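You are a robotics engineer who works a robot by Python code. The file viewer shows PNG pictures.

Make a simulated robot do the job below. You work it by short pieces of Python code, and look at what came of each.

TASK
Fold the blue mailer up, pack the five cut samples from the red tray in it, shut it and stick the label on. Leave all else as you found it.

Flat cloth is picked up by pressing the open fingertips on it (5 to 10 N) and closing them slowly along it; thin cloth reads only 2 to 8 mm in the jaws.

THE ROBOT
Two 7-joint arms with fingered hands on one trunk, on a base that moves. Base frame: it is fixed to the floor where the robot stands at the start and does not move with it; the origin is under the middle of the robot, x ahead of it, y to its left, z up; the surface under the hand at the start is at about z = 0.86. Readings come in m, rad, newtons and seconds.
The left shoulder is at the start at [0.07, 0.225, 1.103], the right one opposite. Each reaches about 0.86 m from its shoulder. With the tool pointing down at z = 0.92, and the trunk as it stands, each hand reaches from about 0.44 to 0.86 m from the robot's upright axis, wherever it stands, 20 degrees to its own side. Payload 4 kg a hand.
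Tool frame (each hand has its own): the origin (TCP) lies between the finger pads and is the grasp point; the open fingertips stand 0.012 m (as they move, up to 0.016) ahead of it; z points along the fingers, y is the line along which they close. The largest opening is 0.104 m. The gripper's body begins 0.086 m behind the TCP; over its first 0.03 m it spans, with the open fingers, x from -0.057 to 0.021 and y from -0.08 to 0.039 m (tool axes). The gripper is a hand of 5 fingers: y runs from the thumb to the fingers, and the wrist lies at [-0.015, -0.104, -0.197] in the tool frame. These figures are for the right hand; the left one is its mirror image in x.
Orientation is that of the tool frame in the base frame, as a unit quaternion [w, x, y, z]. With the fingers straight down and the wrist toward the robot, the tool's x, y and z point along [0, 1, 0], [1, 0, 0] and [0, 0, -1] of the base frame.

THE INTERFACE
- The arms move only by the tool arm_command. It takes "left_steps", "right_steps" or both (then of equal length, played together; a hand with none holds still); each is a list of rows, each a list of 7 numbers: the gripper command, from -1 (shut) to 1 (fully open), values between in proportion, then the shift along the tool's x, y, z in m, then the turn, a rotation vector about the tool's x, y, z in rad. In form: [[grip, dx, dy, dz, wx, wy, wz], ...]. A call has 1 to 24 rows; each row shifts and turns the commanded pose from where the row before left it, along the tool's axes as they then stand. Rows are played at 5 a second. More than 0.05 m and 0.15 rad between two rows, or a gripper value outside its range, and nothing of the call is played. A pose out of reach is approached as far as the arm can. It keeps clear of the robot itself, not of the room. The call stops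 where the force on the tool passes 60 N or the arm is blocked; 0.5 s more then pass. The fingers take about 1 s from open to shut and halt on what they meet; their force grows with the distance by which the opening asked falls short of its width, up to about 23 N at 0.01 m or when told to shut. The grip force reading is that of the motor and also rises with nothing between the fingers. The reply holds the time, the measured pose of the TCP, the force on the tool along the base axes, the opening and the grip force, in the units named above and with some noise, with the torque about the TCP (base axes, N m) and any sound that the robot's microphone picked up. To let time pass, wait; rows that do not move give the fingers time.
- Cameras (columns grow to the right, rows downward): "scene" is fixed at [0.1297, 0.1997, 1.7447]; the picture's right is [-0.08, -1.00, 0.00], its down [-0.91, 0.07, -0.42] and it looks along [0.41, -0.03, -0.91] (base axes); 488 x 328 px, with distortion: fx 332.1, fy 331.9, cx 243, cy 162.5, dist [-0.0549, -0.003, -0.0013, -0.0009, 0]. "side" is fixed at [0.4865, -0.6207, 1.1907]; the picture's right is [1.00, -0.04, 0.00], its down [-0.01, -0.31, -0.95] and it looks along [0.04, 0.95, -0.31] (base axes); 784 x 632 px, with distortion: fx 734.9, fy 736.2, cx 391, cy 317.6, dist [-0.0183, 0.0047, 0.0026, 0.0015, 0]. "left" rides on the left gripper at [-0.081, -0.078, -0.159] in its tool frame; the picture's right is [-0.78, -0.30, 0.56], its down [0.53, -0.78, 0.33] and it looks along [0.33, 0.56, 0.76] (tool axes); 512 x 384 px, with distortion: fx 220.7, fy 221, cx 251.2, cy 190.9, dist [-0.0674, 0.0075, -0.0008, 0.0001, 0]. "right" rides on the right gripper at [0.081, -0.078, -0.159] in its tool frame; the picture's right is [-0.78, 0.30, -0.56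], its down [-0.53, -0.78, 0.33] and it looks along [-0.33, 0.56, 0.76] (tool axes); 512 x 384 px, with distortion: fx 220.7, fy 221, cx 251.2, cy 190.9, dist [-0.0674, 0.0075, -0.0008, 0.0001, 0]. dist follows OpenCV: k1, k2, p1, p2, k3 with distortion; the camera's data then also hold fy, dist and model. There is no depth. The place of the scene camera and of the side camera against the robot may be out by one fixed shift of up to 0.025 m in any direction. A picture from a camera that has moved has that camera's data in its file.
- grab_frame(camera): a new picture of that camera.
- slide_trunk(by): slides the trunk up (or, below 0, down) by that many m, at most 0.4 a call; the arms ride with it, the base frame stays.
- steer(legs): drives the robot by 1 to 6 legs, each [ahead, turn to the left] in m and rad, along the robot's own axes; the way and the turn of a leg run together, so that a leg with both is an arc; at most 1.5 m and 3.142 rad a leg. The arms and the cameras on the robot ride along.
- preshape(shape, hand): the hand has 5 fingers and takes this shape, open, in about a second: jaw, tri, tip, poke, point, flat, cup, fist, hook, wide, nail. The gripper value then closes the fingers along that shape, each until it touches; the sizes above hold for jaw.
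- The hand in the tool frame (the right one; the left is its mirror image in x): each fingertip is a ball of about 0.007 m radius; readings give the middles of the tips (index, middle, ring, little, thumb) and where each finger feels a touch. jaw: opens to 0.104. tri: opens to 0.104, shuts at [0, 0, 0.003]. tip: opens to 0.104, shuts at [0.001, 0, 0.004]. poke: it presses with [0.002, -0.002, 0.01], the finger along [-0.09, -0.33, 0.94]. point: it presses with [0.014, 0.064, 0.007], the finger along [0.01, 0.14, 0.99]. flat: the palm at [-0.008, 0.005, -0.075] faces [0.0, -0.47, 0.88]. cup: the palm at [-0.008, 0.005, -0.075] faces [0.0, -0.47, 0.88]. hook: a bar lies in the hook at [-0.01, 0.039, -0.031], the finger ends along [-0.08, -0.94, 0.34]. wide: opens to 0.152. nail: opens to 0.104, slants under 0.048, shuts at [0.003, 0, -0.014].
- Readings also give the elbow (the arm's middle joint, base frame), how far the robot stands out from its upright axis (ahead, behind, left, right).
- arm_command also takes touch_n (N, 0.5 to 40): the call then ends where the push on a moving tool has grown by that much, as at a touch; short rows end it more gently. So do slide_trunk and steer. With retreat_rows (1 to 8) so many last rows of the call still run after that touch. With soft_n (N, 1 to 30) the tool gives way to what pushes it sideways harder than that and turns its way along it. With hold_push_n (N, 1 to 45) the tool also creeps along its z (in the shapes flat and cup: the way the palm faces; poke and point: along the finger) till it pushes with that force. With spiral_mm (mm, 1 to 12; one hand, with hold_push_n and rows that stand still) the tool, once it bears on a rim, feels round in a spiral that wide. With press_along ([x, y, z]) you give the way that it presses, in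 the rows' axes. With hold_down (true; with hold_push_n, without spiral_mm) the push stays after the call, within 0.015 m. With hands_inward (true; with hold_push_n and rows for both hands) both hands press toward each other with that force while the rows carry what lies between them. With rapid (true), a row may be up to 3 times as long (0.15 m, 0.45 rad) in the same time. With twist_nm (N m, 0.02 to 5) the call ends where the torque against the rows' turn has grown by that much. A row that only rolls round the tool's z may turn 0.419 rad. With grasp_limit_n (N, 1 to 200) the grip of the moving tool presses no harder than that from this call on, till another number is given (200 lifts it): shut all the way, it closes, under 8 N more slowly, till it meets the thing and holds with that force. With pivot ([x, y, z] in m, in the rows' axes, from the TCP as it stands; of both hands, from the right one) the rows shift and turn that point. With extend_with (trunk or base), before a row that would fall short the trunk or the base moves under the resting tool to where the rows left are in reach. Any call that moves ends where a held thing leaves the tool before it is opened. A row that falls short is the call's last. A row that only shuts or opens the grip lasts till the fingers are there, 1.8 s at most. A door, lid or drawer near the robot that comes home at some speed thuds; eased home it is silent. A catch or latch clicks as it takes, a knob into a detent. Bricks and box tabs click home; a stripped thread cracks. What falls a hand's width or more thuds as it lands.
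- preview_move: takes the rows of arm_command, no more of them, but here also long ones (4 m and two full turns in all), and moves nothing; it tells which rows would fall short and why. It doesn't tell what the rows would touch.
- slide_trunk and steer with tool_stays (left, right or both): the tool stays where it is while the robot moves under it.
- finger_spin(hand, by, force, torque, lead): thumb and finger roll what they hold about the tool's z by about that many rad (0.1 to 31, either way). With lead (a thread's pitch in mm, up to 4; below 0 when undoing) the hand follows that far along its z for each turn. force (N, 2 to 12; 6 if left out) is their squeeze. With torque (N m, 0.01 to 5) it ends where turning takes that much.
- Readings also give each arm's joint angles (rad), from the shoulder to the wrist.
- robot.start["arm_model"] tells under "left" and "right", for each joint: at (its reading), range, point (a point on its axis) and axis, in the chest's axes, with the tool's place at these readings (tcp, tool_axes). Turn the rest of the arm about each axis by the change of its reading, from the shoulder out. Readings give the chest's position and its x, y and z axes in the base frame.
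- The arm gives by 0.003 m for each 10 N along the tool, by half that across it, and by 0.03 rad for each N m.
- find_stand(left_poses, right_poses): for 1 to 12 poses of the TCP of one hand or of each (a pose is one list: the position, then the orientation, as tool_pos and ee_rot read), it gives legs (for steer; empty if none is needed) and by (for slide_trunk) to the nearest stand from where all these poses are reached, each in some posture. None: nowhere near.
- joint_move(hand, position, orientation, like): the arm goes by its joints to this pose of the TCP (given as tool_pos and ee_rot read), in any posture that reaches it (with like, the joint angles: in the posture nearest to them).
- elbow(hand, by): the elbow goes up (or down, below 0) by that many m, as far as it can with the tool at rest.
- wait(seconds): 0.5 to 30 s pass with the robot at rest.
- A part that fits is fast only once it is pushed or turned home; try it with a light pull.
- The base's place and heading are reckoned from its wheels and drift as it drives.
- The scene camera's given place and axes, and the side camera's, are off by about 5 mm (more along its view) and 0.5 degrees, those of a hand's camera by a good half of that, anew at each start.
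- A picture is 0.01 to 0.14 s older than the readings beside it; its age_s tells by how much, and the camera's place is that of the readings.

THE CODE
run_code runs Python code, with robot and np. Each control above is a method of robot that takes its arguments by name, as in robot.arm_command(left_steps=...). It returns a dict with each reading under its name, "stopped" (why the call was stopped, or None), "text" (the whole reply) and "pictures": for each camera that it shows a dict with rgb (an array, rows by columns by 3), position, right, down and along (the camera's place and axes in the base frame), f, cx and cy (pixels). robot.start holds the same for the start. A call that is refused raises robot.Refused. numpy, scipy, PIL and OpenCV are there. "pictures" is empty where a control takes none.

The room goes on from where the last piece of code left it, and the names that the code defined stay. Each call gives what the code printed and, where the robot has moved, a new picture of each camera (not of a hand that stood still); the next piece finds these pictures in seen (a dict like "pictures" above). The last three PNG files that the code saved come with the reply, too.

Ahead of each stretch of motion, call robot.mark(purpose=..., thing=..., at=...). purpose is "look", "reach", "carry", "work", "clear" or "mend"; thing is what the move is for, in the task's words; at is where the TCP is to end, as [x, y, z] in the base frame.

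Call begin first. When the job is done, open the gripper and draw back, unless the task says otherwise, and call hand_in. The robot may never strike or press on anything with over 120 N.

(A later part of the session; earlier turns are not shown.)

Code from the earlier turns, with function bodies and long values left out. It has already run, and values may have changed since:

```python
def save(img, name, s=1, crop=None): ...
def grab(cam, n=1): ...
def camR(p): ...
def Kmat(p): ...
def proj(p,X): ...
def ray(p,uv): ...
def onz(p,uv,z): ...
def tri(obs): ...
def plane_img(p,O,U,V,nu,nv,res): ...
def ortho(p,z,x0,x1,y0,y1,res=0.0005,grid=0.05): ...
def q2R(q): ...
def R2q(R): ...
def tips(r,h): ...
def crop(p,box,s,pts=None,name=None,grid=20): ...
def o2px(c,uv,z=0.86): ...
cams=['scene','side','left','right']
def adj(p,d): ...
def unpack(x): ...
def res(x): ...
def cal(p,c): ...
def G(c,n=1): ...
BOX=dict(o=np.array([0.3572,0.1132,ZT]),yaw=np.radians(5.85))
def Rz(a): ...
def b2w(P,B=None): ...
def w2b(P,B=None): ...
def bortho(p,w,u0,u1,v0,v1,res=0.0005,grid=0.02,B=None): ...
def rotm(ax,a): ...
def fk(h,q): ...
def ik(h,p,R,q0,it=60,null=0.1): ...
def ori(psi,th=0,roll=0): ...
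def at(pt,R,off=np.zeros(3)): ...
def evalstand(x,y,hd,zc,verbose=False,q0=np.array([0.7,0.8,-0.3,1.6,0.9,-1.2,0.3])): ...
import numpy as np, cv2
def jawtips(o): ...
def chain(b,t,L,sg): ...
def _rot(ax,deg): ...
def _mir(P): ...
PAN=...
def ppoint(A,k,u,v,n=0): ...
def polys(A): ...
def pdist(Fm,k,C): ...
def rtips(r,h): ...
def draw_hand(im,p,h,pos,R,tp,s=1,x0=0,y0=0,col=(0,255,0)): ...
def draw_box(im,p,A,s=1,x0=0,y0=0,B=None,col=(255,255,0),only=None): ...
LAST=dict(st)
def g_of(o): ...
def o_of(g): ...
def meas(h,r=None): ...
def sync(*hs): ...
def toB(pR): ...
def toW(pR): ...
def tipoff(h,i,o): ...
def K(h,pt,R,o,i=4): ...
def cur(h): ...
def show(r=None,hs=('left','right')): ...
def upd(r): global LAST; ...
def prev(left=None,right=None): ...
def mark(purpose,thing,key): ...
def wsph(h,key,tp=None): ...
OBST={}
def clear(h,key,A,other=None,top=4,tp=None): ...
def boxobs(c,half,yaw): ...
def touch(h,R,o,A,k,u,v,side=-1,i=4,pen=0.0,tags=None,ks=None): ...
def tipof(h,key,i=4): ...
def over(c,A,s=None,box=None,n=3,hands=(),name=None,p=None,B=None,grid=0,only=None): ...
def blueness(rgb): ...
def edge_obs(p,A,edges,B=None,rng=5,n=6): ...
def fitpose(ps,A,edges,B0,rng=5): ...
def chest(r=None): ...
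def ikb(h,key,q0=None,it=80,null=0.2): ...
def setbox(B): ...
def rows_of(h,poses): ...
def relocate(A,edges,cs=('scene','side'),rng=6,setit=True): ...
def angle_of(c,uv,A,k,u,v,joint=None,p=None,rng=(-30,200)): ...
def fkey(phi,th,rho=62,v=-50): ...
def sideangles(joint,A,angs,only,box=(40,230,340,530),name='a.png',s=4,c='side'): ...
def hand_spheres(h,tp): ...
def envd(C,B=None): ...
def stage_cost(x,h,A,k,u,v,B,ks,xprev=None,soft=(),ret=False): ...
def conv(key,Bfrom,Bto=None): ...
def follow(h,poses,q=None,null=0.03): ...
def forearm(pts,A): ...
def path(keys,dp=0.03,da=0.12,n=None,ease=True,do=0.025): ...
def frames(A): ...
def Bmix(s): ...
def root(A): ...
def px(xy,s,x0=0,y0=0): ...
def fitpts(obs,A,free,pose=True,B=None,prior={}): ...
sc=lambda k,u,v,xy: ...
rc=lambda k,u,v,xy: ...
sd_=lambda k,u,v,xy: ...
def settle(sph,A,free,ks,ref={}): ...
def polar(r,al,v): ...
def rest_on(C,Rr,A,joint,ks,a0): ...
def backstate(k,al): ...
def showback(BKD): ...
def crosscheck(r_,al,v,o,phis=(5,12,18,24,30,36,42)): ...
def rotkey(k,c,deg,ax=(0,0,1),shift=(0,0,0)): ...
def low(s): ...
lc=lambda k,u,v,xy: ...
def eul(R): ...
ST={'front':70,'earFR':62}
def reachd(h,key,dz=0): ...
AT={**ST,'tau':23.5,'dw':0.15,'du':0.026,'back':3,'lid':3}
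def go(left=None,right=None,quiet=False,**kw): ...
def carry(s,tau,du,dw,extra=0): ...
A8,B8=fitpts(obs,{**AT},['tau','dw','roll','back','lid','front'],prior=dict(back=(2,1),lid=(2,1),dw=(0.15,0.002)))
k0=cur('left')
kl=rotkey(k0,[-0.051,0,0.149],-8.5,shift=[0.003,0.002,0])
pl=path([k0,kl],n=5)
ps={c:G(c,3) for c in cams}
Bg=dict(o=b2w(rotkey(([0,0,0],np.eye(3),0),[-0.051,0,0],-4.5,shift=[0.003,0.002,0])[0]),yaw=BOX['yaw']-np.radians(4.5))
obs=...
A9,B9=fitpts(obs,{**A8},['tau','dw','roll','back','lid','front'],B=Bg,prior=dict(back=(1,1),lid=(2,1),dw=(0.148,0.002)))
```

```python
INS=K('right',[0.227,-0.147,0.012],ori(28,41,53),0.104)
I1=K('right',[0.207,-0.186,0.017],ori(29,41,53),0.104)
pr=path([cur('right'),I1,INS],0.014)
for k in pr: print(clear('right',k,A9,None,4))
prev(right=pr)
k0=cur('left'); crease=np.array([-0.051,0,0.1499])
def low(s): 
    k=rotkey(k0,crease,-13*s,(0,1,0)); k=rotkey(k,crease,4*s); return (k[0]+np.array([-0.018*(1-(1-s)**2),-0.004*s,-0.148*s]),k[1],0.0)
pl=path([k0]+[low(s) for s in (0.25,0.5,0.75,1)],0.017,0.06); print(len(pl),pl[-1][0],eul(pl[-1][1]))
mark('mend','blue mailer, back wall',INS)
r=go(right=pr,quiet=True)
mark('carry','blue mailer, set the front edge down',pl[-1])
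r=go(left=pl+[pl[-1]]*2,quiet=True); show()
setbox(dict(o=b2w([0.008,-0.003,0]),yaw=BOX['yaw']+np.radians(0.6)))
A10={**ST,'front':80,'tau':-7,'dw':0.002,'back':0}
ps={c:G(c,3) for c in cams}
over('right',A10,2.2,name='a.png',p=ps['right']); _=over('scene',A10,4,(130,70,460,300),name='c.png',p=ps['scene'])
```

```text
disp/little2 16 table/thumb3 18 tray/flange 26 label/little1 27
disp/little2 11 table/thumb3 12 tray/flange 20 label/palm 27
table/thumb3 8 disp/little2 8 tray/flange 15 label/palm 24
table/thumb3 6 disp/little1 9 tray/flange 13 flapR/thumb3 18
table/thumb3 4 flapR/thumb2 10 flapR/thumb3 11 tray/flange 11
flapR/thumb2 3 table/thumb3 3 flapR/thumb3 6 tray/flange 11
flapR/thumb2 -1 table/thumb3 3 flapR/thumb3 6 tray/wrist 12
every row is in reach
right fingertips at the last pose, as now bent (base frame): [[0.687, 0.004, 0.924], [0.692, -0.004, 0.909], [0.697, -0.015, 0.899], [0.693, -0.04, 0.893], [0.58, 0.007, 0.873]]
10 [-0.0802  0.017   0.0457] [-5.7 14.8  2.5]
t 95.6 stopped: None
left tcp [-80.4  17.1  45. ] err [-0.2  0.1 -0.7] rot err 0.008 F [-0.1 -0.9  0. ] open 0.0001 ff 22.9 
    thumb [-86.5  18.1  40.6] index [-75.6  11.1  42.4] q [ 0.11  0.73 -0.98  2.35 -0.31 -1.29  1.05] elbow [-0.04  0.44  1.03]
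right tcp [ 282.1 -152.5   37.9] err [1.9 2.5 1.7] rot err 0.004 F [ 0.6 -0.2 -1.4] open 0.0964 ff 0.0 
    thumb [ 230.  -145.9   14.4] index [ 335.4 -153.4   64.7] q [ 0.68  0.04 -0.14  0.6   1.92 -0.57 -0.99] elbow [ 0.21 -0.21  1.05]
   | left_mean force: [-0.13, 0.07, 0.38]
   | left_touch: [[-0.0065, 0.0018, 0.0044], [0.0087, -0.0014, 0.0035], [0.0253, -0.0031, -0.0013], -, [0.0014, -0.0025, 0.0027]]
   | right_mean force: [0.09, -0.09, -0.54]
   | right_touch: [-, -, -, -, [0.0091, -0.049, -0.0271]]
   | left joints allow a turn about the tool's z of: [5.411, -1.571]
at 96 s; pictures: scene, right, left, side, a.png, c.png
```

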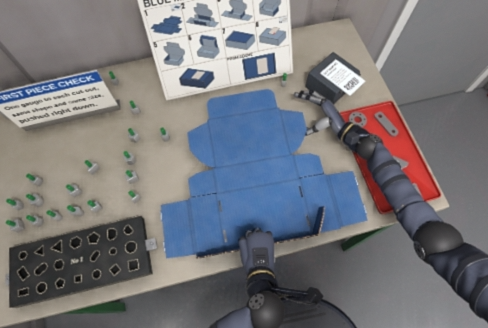

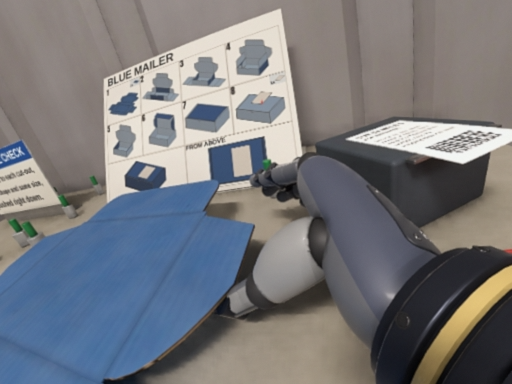

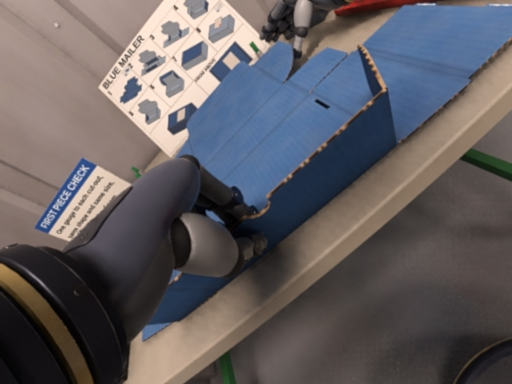

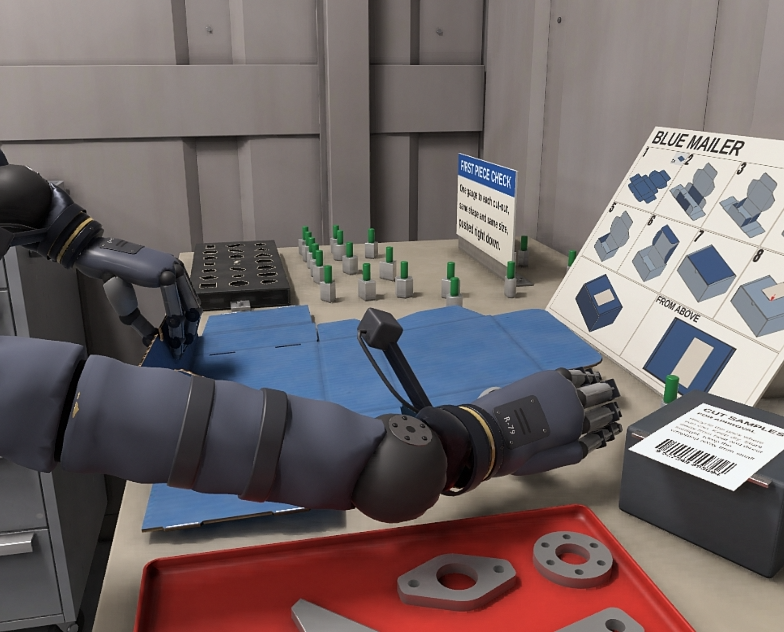

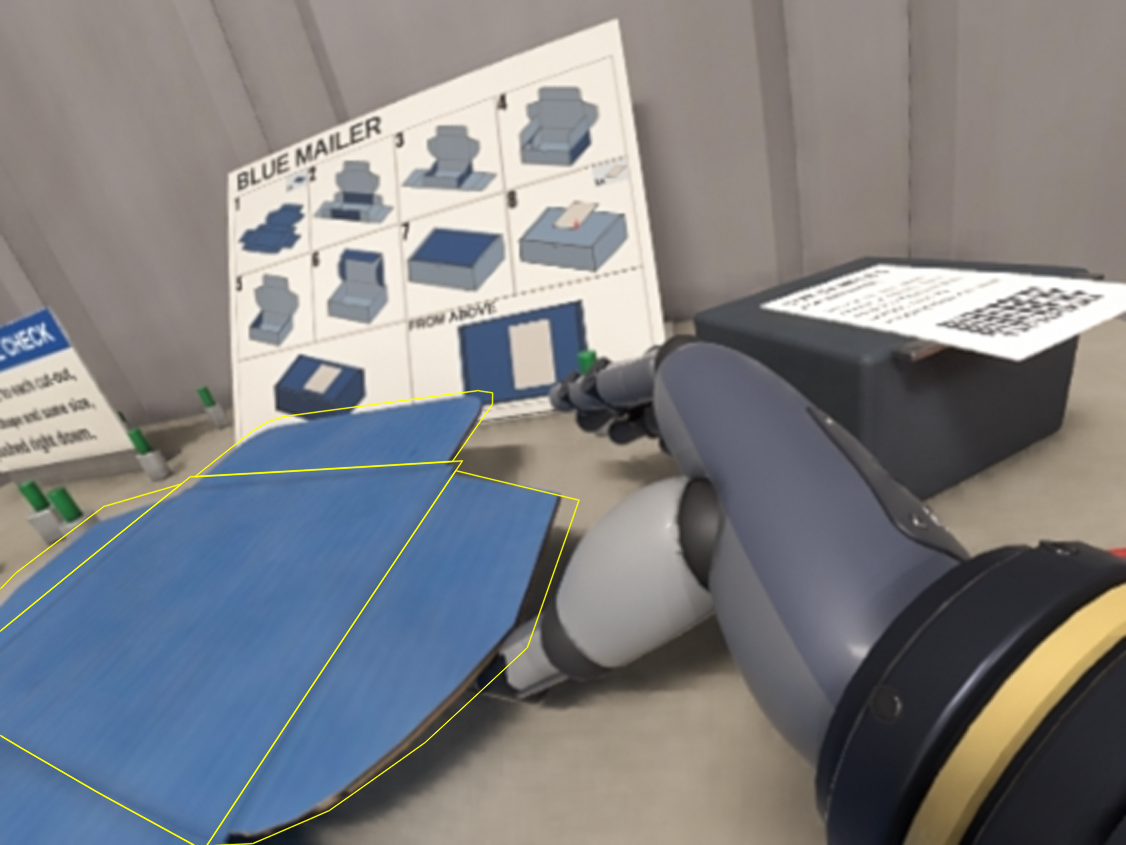

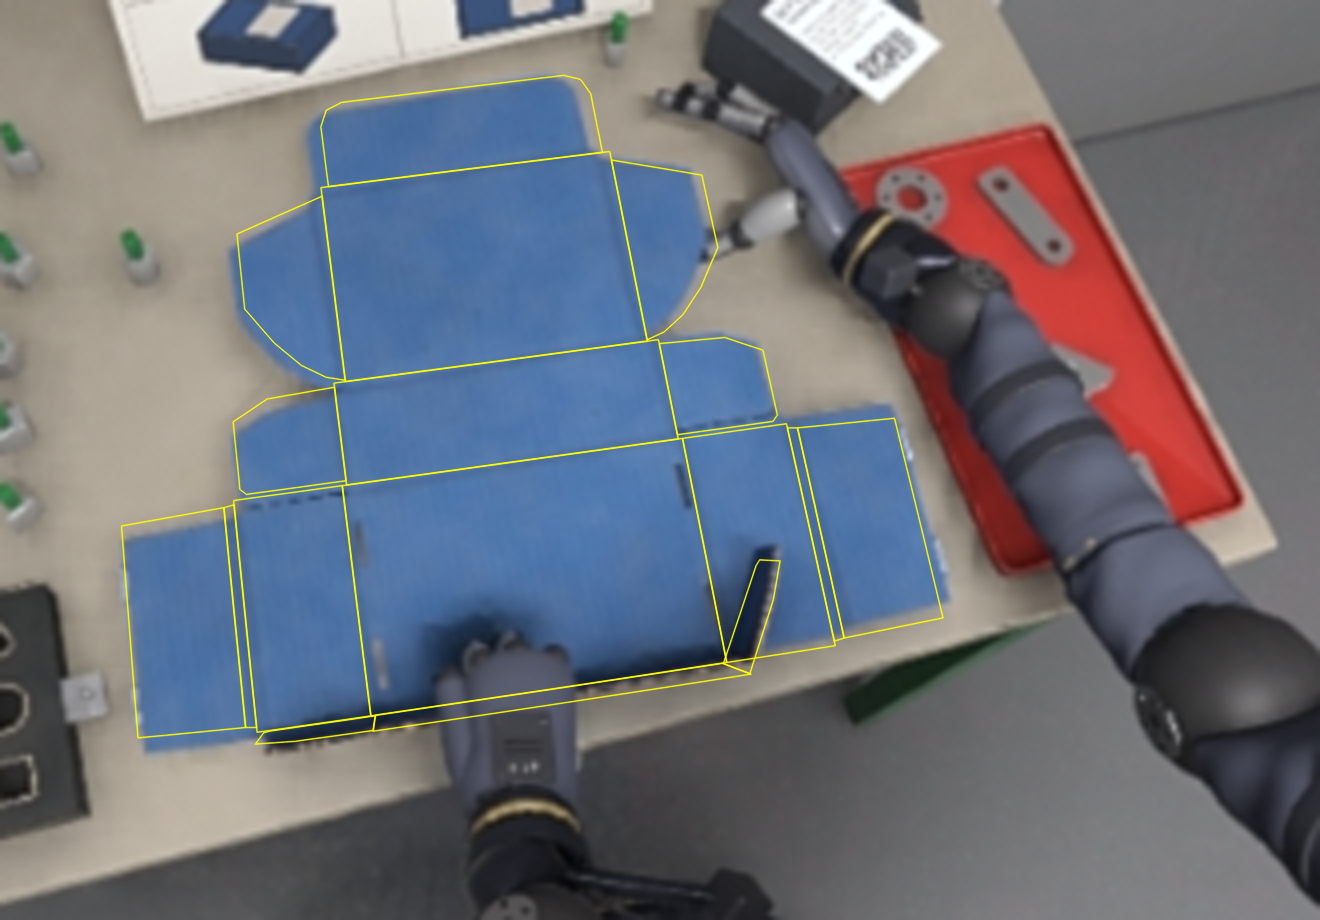

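```python
import inspect
names=[k for k,v in globals().items() if inspect.isfunction(v)]
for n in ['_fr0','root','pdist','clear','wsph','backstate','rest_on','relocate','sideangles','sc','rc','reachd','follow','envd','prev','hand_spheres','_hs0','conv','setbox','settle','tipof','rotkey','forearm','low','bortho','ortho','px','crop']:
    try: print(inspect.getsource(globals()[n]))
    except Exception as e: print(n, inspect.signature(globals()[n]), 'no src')
print(PAN); print(A10); print(BOX); print(OBST)
show()
```

```text
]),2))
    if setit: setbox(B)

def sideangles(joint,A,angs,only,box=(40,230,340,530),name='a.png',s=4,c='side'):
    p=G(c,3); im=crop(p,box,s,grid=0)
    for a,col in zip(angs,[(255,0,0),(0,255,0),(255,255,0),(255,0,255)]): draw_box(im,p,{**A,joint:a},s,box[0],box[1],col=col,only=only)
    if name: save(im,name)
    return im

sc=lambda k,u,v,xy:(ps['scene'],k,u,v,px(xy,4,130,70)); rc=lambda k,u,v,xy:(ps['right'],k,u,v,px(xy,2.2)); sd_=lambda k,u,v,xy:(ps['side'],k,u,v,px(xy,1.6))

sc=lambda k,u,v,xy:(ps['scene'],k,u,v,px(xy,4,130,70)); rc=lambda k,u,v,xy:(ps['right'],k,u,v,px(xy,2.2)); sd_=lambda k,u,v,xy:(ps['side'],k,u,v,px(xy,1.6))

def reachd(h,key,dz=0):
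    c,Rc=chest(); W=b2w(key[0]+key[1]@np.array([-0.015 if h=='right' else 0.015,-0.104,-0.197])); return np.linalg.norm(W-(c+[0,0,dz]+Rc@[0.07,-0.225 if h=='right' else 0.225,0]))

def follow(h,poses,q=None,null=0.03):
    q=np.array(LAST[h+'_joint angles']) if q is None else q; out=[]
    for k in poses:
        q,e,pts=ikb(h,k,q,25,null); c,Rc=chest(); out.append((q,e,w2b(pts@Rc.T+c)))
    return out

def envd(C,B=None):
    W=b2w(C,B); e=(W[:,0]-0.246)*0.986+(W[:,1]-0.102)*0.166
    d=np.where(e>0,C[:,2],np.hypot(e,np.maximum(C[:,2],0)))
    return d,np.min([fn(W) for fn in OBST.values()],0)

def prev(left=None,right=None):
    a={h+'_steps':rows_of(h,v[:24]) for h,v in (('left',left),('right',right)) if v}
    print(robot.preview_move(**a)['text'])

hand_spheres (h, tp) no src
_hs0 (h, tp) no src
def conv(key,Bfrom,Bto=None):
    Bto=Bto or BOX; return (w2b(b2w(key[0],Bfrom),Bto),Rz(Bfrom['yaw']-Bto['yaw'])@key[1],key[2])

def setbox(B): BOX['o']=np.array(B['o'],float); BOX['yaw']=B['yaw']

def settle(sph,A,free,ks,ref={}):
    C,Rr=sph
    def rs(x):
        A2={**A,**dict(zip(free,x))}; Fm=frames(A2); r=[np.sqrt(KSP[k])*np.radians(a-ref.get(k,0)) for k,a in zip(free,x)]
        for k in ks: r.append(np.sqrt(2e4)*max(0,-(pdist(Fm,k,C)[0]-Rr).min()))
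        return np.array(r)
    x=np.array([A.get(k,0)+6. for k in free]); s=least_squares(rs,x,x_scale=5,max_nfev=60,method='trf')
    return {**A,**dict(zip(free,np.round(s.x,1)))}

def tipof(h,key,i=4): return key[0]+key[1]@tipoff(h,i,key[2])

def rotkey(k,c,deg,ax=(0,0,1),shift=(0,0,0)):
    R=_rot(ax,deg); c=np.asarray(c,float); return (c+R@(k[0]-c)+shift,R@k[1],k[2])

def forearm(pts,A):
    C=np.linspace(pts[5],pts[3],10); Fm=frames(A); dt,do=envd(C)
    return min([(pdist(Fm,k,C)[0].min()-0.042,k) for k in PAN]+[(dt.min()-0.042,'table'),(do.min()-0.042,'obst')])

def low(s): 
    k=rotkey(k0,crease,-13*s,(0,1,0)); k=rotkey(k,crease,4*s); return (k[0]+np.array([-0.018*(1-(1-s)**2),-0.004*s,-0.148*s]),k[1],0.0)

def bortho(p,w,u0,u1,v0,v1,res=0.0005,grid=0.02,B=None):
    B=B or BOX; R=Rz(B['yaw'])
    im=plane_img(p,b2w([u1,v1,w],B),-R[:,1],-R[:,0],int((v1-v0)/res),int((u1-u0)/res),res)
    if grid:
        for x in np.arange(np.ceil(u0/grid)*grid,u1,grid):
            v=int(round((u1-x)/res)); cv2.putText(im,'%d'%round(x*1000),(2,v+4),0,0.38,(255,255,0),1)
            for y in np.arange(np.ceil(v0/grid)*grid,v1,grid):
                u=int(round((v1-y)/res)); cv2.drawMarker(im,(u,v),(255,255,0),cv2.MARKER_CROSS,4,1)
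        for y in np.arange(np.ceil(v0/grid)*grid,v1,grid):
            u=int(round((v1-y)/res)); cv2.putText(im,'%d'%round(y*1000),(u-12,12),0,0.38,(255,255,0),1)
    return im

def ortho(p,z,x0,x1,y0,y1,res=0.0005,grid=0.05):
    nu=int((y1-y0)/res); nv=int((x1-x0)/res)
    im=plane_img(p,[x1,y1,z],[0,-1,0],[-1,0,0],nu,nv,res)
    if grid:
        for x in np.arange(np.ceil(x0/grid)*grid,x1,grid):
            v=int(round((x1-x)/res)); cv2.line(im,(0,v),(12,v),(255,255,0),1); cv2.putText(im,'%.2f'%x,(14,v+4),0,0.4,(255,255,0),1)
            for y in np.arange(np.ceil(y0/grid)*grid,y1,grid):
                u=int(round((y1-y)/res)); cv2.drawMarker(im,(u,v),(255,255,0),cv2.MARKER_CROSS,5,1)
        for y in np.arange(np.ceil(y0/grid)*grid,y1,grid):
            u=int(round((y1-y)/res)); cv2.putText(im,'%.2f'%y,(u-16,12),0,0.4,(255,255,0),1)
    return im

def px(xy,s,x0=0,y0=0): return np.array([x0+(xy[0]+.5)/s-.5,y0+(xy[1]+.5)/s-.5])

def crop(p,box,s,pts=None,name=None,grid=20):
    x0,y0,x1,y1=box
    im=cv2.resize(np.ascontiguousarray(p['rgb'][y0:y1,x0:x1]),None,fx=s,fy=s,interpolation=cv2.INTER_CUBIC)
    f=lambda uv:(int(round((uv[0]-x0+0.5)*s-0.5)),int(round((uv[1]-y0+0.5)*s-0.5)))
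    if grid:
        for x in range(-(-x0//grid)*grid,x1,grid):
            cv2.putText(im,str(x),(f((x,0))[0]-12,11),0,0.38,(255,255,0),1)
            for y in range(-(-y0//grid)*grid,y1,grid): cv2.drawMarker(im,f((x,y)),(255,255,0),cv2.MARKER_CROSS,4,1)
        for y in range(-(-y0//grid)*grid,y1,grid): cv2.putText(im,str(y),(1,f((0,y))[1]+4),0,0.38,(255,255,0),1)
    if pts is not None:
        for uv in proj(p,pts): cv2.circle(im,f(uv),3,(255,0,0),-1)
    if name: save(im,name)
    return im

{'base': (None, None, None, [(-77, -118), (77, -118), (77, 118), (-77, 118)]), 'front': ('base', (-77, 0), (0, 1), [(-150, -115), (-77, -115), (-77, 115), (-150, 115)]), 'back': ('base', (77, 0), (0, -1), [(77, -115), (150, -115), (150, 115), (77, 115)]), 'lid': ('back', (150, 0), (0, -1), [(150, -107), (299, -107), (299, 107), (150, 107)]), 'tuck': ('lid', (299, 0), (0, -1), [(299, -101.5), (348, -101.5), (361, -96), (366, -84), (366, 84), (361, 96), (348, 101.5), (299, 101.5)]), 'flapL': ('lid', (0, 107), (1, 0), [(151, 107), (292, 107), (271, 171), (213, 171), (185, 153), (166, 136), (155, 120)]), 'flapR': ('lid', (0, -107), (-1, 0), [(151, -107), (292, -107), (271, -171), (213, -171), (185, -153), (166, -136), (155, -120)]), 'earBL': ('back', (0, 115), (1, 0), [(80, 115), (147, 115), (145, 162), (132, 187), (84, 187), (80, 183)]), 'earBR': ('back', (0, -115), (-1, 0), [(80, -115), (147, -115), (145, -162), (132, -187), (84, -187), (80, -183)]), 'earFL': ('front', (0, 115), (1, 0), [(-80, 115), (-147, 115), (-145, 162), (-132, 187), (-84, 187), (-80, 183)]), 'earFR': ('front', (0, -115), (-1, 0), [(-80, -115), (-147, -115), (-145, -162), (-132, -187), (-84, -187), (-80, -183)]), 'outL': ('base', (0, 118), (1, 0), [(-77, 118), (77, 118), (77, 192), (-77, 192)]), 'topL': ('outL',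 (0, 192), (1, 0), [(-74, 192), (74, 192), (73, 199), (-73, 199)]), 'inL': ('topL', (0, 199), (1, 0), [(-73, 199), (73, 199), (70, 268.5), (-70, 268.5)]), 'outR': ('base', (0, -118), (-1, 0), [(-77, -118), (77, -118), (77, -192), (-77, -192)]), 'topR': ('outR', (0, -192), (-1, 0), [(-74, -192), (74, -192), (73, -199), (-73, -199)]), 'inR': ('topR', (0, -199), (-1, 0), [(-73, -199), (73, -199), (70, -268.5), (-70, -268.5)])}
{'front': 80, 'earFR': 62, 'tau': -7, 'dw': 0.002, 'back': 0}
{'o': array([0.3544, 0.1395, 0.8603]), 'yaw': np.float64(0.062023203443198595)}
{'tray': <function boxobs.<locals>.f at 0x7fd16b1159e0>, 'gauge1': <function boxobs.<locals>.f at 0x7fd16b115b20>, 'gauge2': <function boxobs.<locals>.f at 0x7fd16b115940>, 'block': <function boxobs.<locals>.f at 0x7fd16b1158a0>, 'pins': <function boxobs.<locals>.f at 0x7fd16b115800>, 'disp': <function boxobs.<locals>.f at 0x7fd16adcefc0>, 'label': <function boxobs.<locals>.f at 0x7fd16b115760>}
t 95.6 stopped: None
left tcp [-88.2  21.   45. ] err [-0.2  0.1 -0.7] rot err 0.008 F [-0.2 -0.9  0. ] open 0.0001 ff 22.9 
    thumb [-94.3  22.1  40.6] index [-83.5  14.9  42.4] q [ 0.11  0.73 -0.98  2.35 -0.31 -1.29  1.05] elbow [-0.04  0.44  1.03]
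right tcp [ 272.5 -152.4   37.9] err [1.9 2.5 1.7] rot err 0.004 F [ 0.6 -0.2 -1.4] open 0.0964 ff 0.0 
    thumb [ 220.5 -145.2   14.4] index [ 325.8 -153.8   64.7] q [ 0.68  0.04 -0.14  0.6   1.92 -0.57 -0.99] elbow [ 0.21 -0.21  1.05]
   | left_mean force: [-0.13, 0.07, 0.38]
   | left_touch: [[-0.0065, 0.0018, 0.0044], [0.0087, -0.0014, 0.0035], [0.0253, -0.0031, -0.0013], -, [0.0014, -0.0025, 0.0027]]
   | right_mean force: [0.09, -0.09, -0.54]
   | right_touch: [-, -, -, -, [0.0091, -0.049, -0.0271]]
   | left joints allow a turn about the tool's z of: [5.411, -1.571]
at 96 s; pictures: none, as the robot has not moved
```

```python
ps={c:G(c,3) for c in ['scene','side','left','right']}
over('scene',A10,4,(130,70,400,290),name='a.png',p=ps['scene'])
over('side',A10,name='b.png',p=ps['side'])
over('right',A10,name='c.png',p=ps['right'])
```

```text
at 99 s; pictures: a.png, b.png, c.png
```

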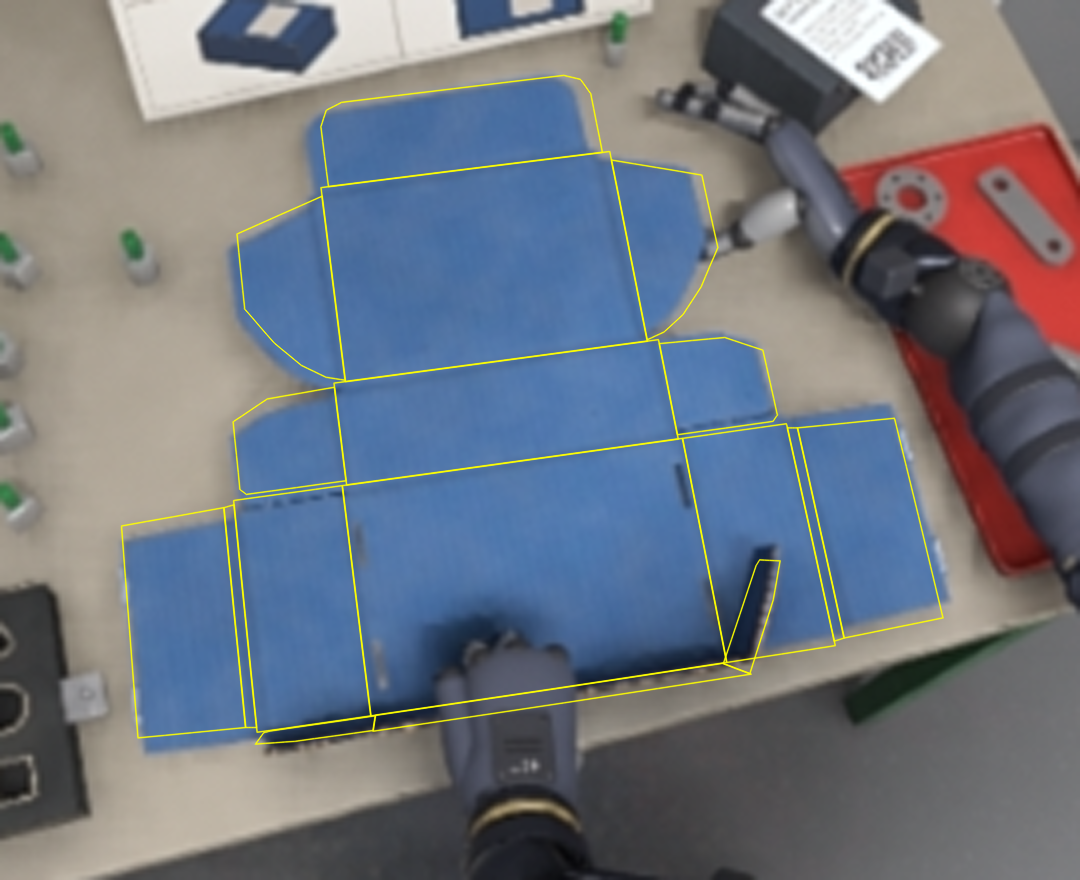

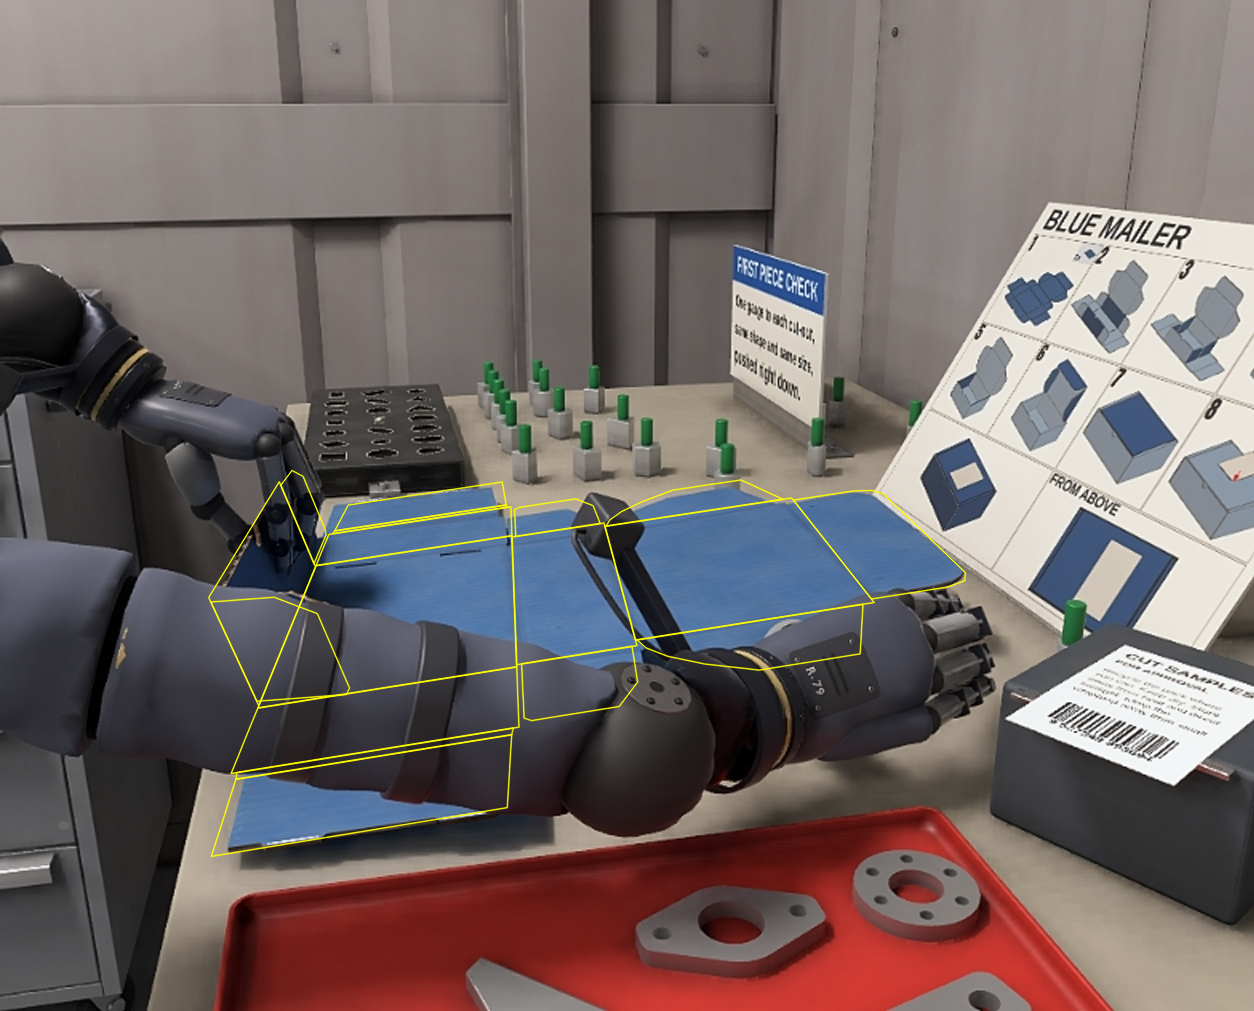

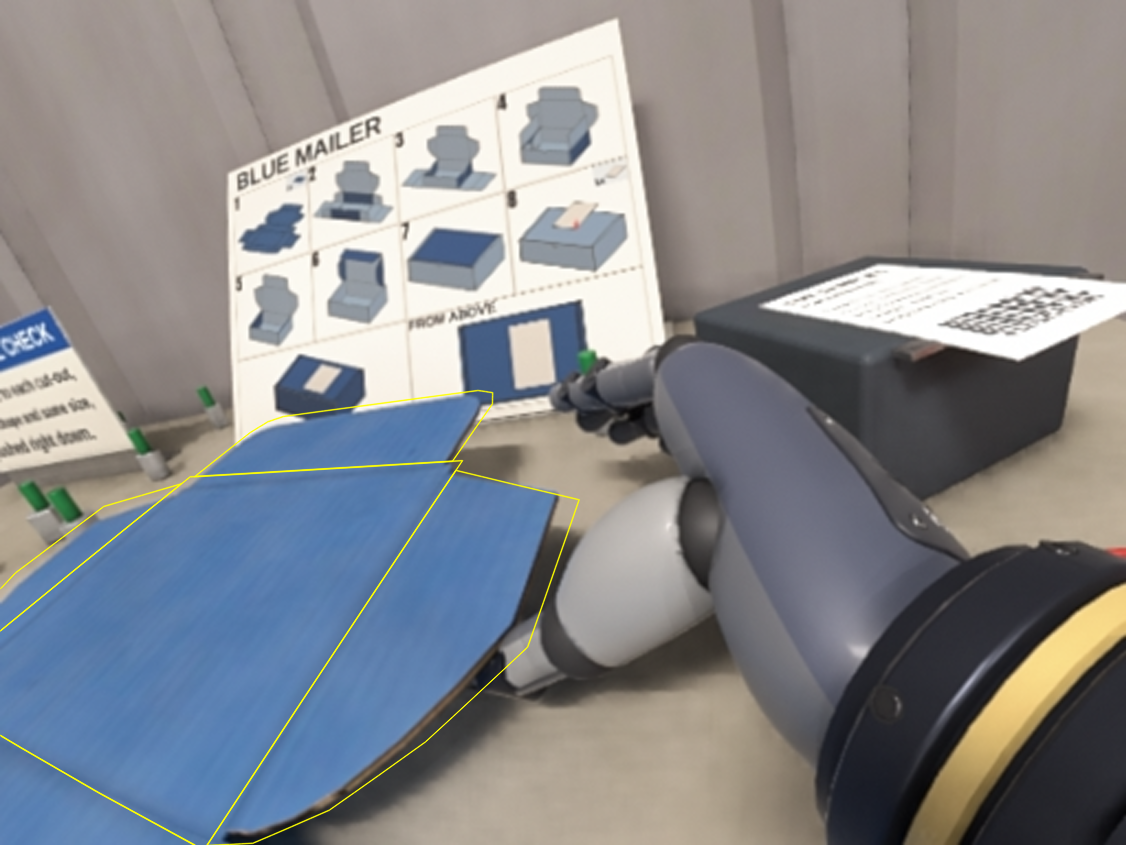

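```python
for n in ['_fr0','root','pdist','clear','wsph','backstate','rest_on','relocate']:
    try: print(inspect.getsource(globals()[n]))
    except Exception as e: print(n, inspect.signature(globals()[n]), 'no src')
obs=[sc('inL',70,268.5,(125,540)),sc('inL',-70,268.5,(145,752)),sc('inR',70,-268.5,(892,404)),sc('inR',-70,-268.5,(948,598)),sc('flapL',271,171,(230,246)),sc('flapR',271,-171,(692,167)),sc('flapR',213,-171,(707,236)),
     rc('flapR',271,-171,(560,494)),rc('lid',150,-107,(229,836)),(ps['side'],'inR',-70,-268.5,np.array([142,528.]))]
A11,B11=fitpts(obs,{**A10,'roll':0},['tau','roll','dw','back'],prior={'back':(0,0.5),'dw':(0.002,0.002)})
```

```text
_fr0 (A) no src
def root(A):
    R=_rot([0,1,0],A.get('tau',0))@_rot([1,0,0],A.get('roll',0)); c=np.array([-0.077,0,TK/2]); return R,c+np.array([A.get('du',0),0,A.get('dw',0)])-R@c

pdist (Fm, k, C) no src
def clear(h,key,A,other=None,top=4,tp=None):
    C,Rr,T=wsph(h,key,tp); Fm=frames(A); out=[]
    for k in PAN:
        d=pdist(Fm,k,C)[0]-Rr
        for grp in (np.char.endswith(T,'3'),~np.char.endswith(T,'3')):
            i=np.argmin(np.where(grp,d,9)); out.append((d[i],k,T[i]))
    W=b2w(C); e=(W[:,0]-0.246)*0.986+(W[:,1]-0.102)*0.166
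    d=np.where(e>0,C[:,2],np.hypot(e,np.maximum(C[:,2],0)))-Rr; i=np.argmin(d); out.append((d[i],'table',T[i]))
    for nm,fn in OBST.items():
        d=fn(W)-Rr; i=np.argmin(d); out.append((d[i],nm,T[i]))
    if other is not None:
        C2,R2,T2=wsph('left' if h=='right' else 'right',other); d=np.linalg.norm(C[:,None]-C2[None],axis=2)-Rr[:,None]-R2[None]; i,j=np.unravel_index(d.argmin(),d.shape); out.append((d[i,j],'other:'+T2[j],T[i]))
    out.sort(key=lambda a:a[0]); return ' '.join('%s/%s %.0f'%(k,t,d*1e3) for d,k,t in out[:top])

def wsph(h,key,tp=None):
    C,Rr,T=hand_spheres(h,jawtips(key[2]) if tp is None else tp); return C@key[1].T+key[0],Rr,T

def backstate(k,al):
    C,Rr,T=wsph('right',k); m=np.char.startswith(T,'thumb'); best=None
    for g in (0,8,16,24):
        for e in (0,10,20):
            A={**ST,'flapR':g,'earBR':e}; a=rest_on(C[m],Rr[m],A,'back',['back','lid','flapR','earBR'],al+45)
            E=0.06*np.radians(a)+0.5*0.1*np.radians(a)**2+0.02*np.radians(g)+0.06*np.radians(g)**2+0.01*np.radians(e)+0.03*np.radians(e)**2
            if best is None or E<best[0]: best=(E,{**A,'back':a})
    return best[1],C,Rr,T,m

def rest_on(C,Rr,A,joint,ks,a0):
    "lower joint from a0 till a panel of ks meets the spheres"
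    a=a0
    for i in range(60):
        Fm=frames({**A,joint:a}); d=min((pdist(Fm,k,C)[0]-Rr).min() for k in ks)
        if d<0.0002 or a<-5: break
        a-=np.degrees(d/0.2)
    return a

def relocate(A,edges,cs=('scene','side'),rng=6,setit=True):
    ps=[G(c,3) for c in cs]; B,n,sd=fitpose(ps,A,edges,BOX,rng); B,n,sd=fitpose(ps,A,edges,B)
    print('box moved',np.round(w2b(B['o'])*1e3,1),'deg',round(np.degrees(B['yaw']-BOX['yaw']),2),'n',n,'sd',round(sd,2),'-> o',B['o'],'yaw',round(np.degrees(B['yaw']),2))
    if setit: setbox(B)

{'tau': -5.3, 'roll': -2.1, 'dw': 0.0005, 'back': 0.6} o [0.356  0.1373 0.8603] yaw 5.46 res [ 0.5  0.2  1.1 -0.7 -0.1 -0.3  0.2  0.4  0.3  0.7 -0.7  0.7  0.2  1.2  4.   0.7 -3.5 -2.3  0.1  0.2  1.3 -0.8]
at 99 s; pictures: none, as the robot has not moved
```

```python
setbox(B11); show()
Fm=frames(A11)
def flatc(A,k,P):
    R,t=frames(A)[k]; return (np.atleast_2d(P)-t)@R
print(flatc(A11,'flapR',w2b(tips(LAST,'right')[4]))*1e3)
p,R=toB(meas('right')); tc=p+R@np.array([0.0091,-0.049,-0.0271]); print('touch',tc*1e3, flatc(A11,'flapR',tc)*1e3)
C,Rr,T=wsph('right',(p,R,0.0964),rtips(LAST,'right'))
for c,r,t in zip(C,Rr,T):
    if t.startswith('thumb'): print(t,np.round(c*1e3),np.round(r*1e3,1),np.round(flatc(A11,'flapR',c)*1e3))
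print(eul(R))
over('right',A11,name='c.png',p=ps['right'],hands=('right',))
over('scene',A11,4,(130,70,400,290),name='a.png',p=ps['scene'],hands=('right','left'))
```

```text
t 95.6 stopped: None
left tcp [-88.8  26.3  45. ] err [-0.2  0.1 -0.7] rot err 0.008 F [-0.2 -0.9  0. ] open 0.0001 ff 22.9 
    thumb [-94.9  27.6  40.6] index [-84.3  20.1  42.4] q [ 0.11  0.73 -0.98  2.35 -0.31 -1.29  1.05] elbow [-0.04  0.44  1.03]
right tcp [ 266.  -159.    37.9] err [2.  2.4 1.7] rot err 0.004 F [ 0.6 -0.3 -1.4] open 0.0964 ff 0.0 
    thumb [ 214.2 -150.1   14.4] index [ 319.2 -162.1   64.7] q [ 0.68  0.04 -0.14  0.6   1.92 -0.57 -0.99] elbow [ 0.21 -0.21  1.05]
   | left_mean force: [-0.13, 0.07, 0.38]
   | left_touch: [[-0.0065, 0.0018, 0.0044], [0.0087, -0.0014, 0.0035], [0.0253, -0.0031, -0.0013], -, [0.0014, -0.0025, 0.0027]]
   | right_mean force: [0.09, -0.09, -0.54]
   | right_touch: [-, -, -, -, [0.0091, -0.049, -0.0271]]
   | left joints allow a turn about the tool's z of: [5.411, -1.571]
[[ 213.9033 -149.4788  -20.0811]]
touch [ 210.2038 -169.418    38.151 ] [[ 212.3606 -169.6507    3.2175]]
thumb1 [ 210. -234.   79.] 14.0 [[ 216. -235.   42.]]
thumb1 [ 209. -228.   74.] 13.5 [[ 215. -229.   37.]]
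thumb1 [ 208. -222.   69.] 13.0 [[ 214. -223.   32.]]
thumb1 [ 207. -216.   64.] 12.5 [[ 212. -217.   28.]]
thumb1 [ 207. -210.   59.] 12.0 [[ 211. -211.   23.]]
thumb1 [ 206. -204.   54.] 11.5 [[ 210. -205.   18.]]
thumb1 [ 205. -198.   49.] 11.0 [[ 209. -198.   14.]]
thumb2 [ 205. -198.   49.] 9.0 [[ 209. -198.   14.]]
thumb2 [ 206. -194.   46.] 8.9 [[ 209. -195.   11.]]
thumb2 [ 206. -190.   44.] 8.9 [[ 209. -191.    8.]]
thumb2 [ 206. -187.   41.] 8.8 [[ 209. -187.    6.]]
thumb2 [ 207. -183.   38.] 8.8 [[ 209. -183.    3.]]
thumb2 [ 207. -179.   35.] 8.7 [[ 209. -179.    0.]]
thumb2 [ 208. -176.   32.] 8.6 [[ 209. -176.   -2.]]
thumb2 [ 208. -172.   30.] 8.6 [[ 209. -172.   -5.]]
thumb2 [ 208. -168.   27.] 8.5 [[ 209. -168.   -8.]]
thumb3 [ 208. -168.   27.] 8.0 [[ 209. -168.   -8.]]
thumb3 [ 209. -166.   25.] 7.9 [[ 210. -166.   -9.]]
thumb3 [ 210. -164.   24.] 7.8 [[ 211. -163.  -11.]]
thumb3 [ 211. -161.   22.] 7.6 [[ 211. -161.  -12.]]
thumb3 [ 211. -159.   21.] 7.5 [[ 212. -159.  -14.]]
thumb3 [ 212. -157.   19.] 7.4 [[ 212. -156.  -15.]]
thumb3 [ 213. -155.   18.] 7.2 [[ 213. -154.  -17.]]
thumb3 [ 214. -152.   16.] 7.1 [[ 213. -152.  -19.]]
thumb3 [ 214. -150.   14.] 7.0 [[ 214. -149.  -20.]]
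thumb3 [ 210. -147.    6.] 1.1 [[ 209. -146.  -28.]]
thumb3 [ 209. -145.    9.] 1.1 [[ 208. -144.  -25.]]
thumb3 [ 208. -143.   12.] 1.1 [[ 208. -143.  -22.]]
[25.7 40.9 52.9]
at 99 s; pictures: c.png, a.png
```

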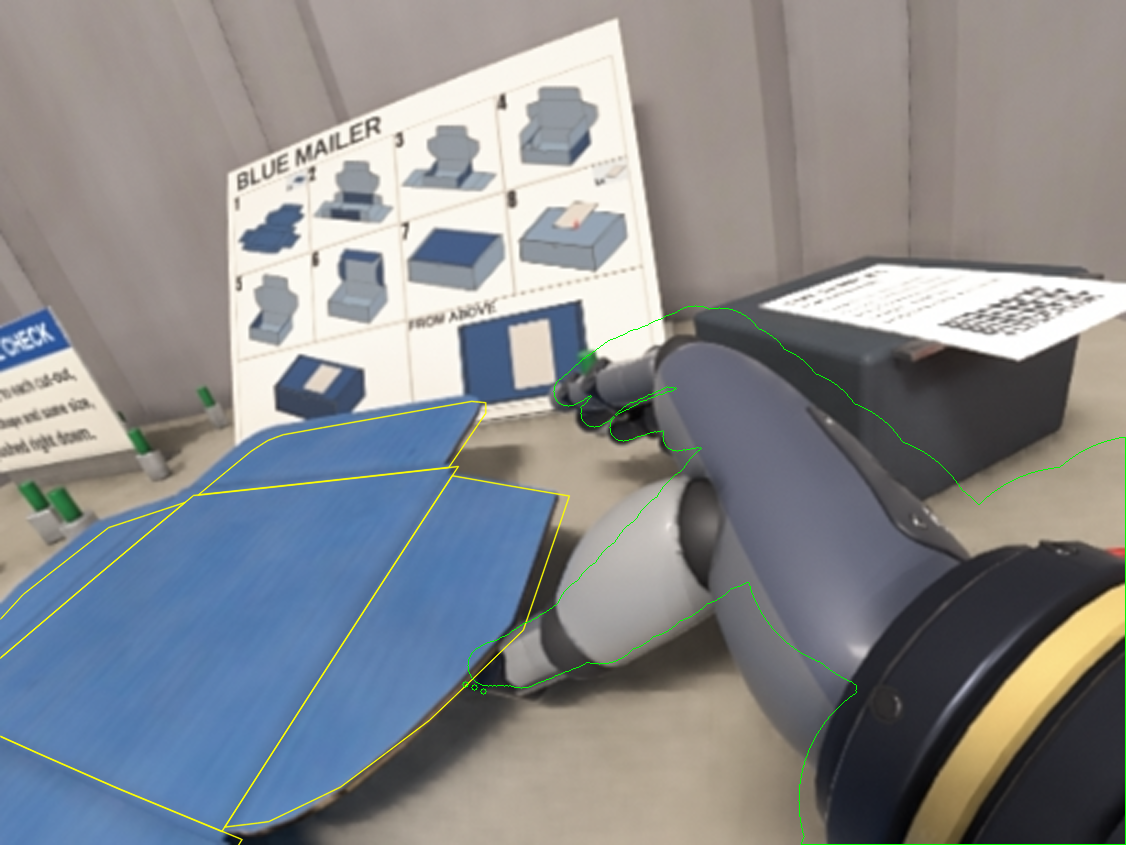

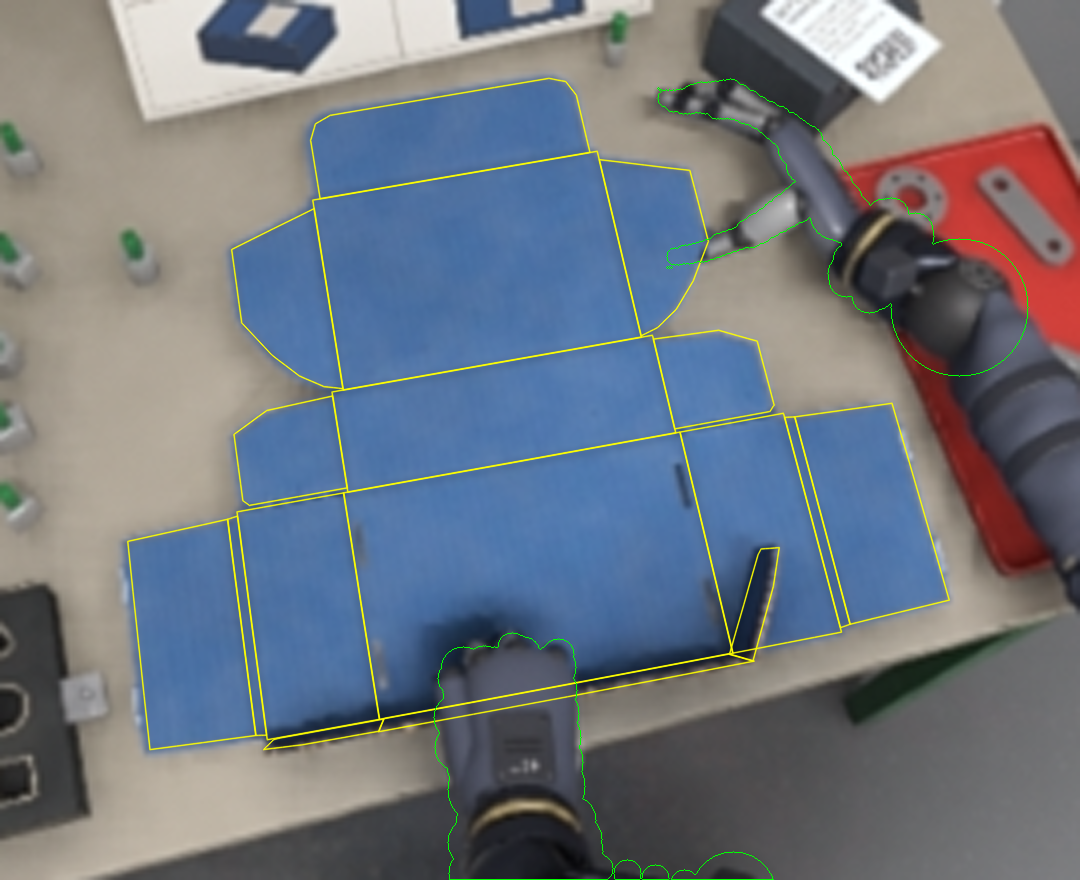

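```python
k0=cur('right'); R0=k0[1]
tcp_,R_=toB(meas('right')); 
cpt=tc.copy()   # edge contact
print('wrist',np.round((k0[0]+R0@[-0.015,-0.104,-0.197])*1e3),'reach',reachd('right',k0))
def thdir(k): 
    C,Rr,T=wsph('right',k); a=C[T=='thumb3'][0]; b=tipof('right',k); return (b-a)/np.linalg.norm(b-a)
for ang,yw,dz,du in [(0,0,0,0),(10,0,0.015,-0.002),(20,0,0.03,-0.004),(30,0,0.045,-0.008),(38,0,0.055,-0.010),(38,0,0.07,-0.015),(38,-10,0.07,-0.015),(38,10,0.07,-0.015),(42,0,0.08,-0.018)]:
    k=rotkey(rotkey(k0,cpt,ang,(1,0,0)),cpt,yw,(0,0,1),shift=(du,0,dz))
    C,Rr,T=wsph('right',k); m=np.char.startswith(T,'thumb')
    A={**A11,'roll':0,'back':0,'dw':0}
    for tau in np.arange(-30,0,0.1):
        A['tau']=tau
        if (pdist(frames(A),'flapR',C[m])[0]-Rr[m]).min()<0: break
    q,e,pts=follow('right',[k])[0]
    print(ang,yw,dz,'eul',eul(k[1]),'tau %.1f'%tau,'tip flat',np.round(flatc(A,'flapR',tipof('right',k))[0]*1e3),'reach %.3f'%reachd('right',k),'q',np.round(q,2),np.round(e,3),'\n     ',clear('right',k,A,top=6),forearm(pts,A))
print([ (j['range']) for j in robot.start['arm_model']['right']['joints']] if 'joints' in robot.start['arm_model']['right'] else robot.start['arm_model']['right'].keys())
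```

```text
wrist [ 108. -317.   73.] reach 0.6233887790404145
0 0 0 eul [25.5 41.  53. ] tau -7.5 tip flat [ 210. -151.  -26.] reach 0.623 q [ 0.68  0.03 -0.13  0.6   1.92 -0.58 -0.99] 0.0 
      flapR/thumb2 -0 table/thumb3 3 flapR/thumb3 4 tray/wrist 12 disp/palm 21 inR/wrist 33 (np.float64(0.01724692642878005), 'obst')
10 0 0.015 eul [33.2 50.1 61.7] tau -10.5 tip flat [ 210. -147.  -22.] reach 0.628 q [ 0.69  0.01 -0.03  0.53  2.02 -0.68 -1.03] 0.0 
      flapR/thumb2 -0 tray/wrist 1 flapR/thumb3 3 table/wrist 14 disp/palm 22 inR/wrist 25 (np.float64(0.0060719648619140115), 'obst')
20 0 0.03 eul [47.5 65.8 69.4] tau -13.4 tip flat [ 211. -143.  -17.] reach 0.633 q [ 0.72 -0.01  0.06  0.44  2.11 -0.79 -1.05] 0.0 
      tray/wrist -10 flapR/thumb2 -0 flapR/thumb3 2 table/wrist 3 inR/wrist 18 disp/palm 25 (np.float64(-0.005352386880085505), 'obst')
30 0 0.045 eul [74.6 94.2 74.4] tau -16.5 tip flat [ 211. -140.  -13.] reach 0.637 q [ 0.74 -0.03  0.13  0.37  2.19 -0.88 -1.05] 0.0 
      tray/wrist -21 table/wrist -8 flapR/thumb2 -0 flapR/thumb3 2 inR/wrist 11 lid/thumb3 28 (np.float64(-0.016224295149277437), 'obst')
38 0 0.055 eul [103.8 124.4  74.5] tau -18.5 tip flat [ 213. -139.   -9.] reach 0.641 q [ 0.82 -0.04  0.21  0.16  2.26 -1.01 -1.1 ] 0.0 
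      tray/wrist -31 table/wrist -18 flapR/thumb2 -0 flapR/thumb3 1 inR/wrist 8 lid/thumb3 26 (np.float64(-0.025966985860648675), 'obst')
38 0 0.07 eul [103.8 124.4  74.5] tau -21.6 tip flat [ 213. -139.   -9.] reach 0.628 q [ 0.66 -0.06  0.13  0.53  2.22 -0.87 -0.91] 0.0 
      tray/wrist -16 table/wrist -3 flapR/thumb2 -0 flapR/thumb3 0 inR/wrist 4 lid/thumb3 25 (np.float64(-0.010999995594960302), 'obst')
38 -10 0.07 eul [ 93.8 124.4  74.5] tau -21.6 tip flat [ 218. -139.  -10.] reach 0.611 q [ 0.54 -0.13  0.19  0.74  2.25 -0.71 -1.  ] 0.0 
      inR/wrist -24 tray/wrist -15 table/wrist -3 flapR/thumb2 -0 flapR/thumb3 1 lid/thumb3 25 (np.float64(-0.02233789099589939), 'inR')
38 10 0.07 eul [113.8 124.4  74.5] tau -21.7 tip flat [ 208. -139.   -7.] reach 0.648 q [ 0.94  0.    0.13  0.05  2.21 -1.13 -1.01] 0.039 
      tray/wrist -16 table/wrist -3 flapR/thumb2 -0 flapR/thumb3 0 lid/thumb3 26 inR/wrist 33 (np.float64(0.006542940656027049), 'obst')
42 0 0.08 eul [116.8 138.   73.1] tau -23.7 tip flat [ 214. -138.   -7.] reach 0.625 q [ 0.64 -0.07  0.15  0.57  2.24 -0.87 -0.87] 0.0 
      tray/wrist -15 table/wrist -2 flapR/thumb2 -0 flapR/thumb3 -0 inR/wrist 1 lid/thumb3 25 (np.float64(-0.01044420156270072), 'obst')
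dict_keys(['at', 'range', 'point', 'axis', 'slides', 'tcp', 'tool_axes'])
at 99 s; pictures: none, as the robot has not moved
```

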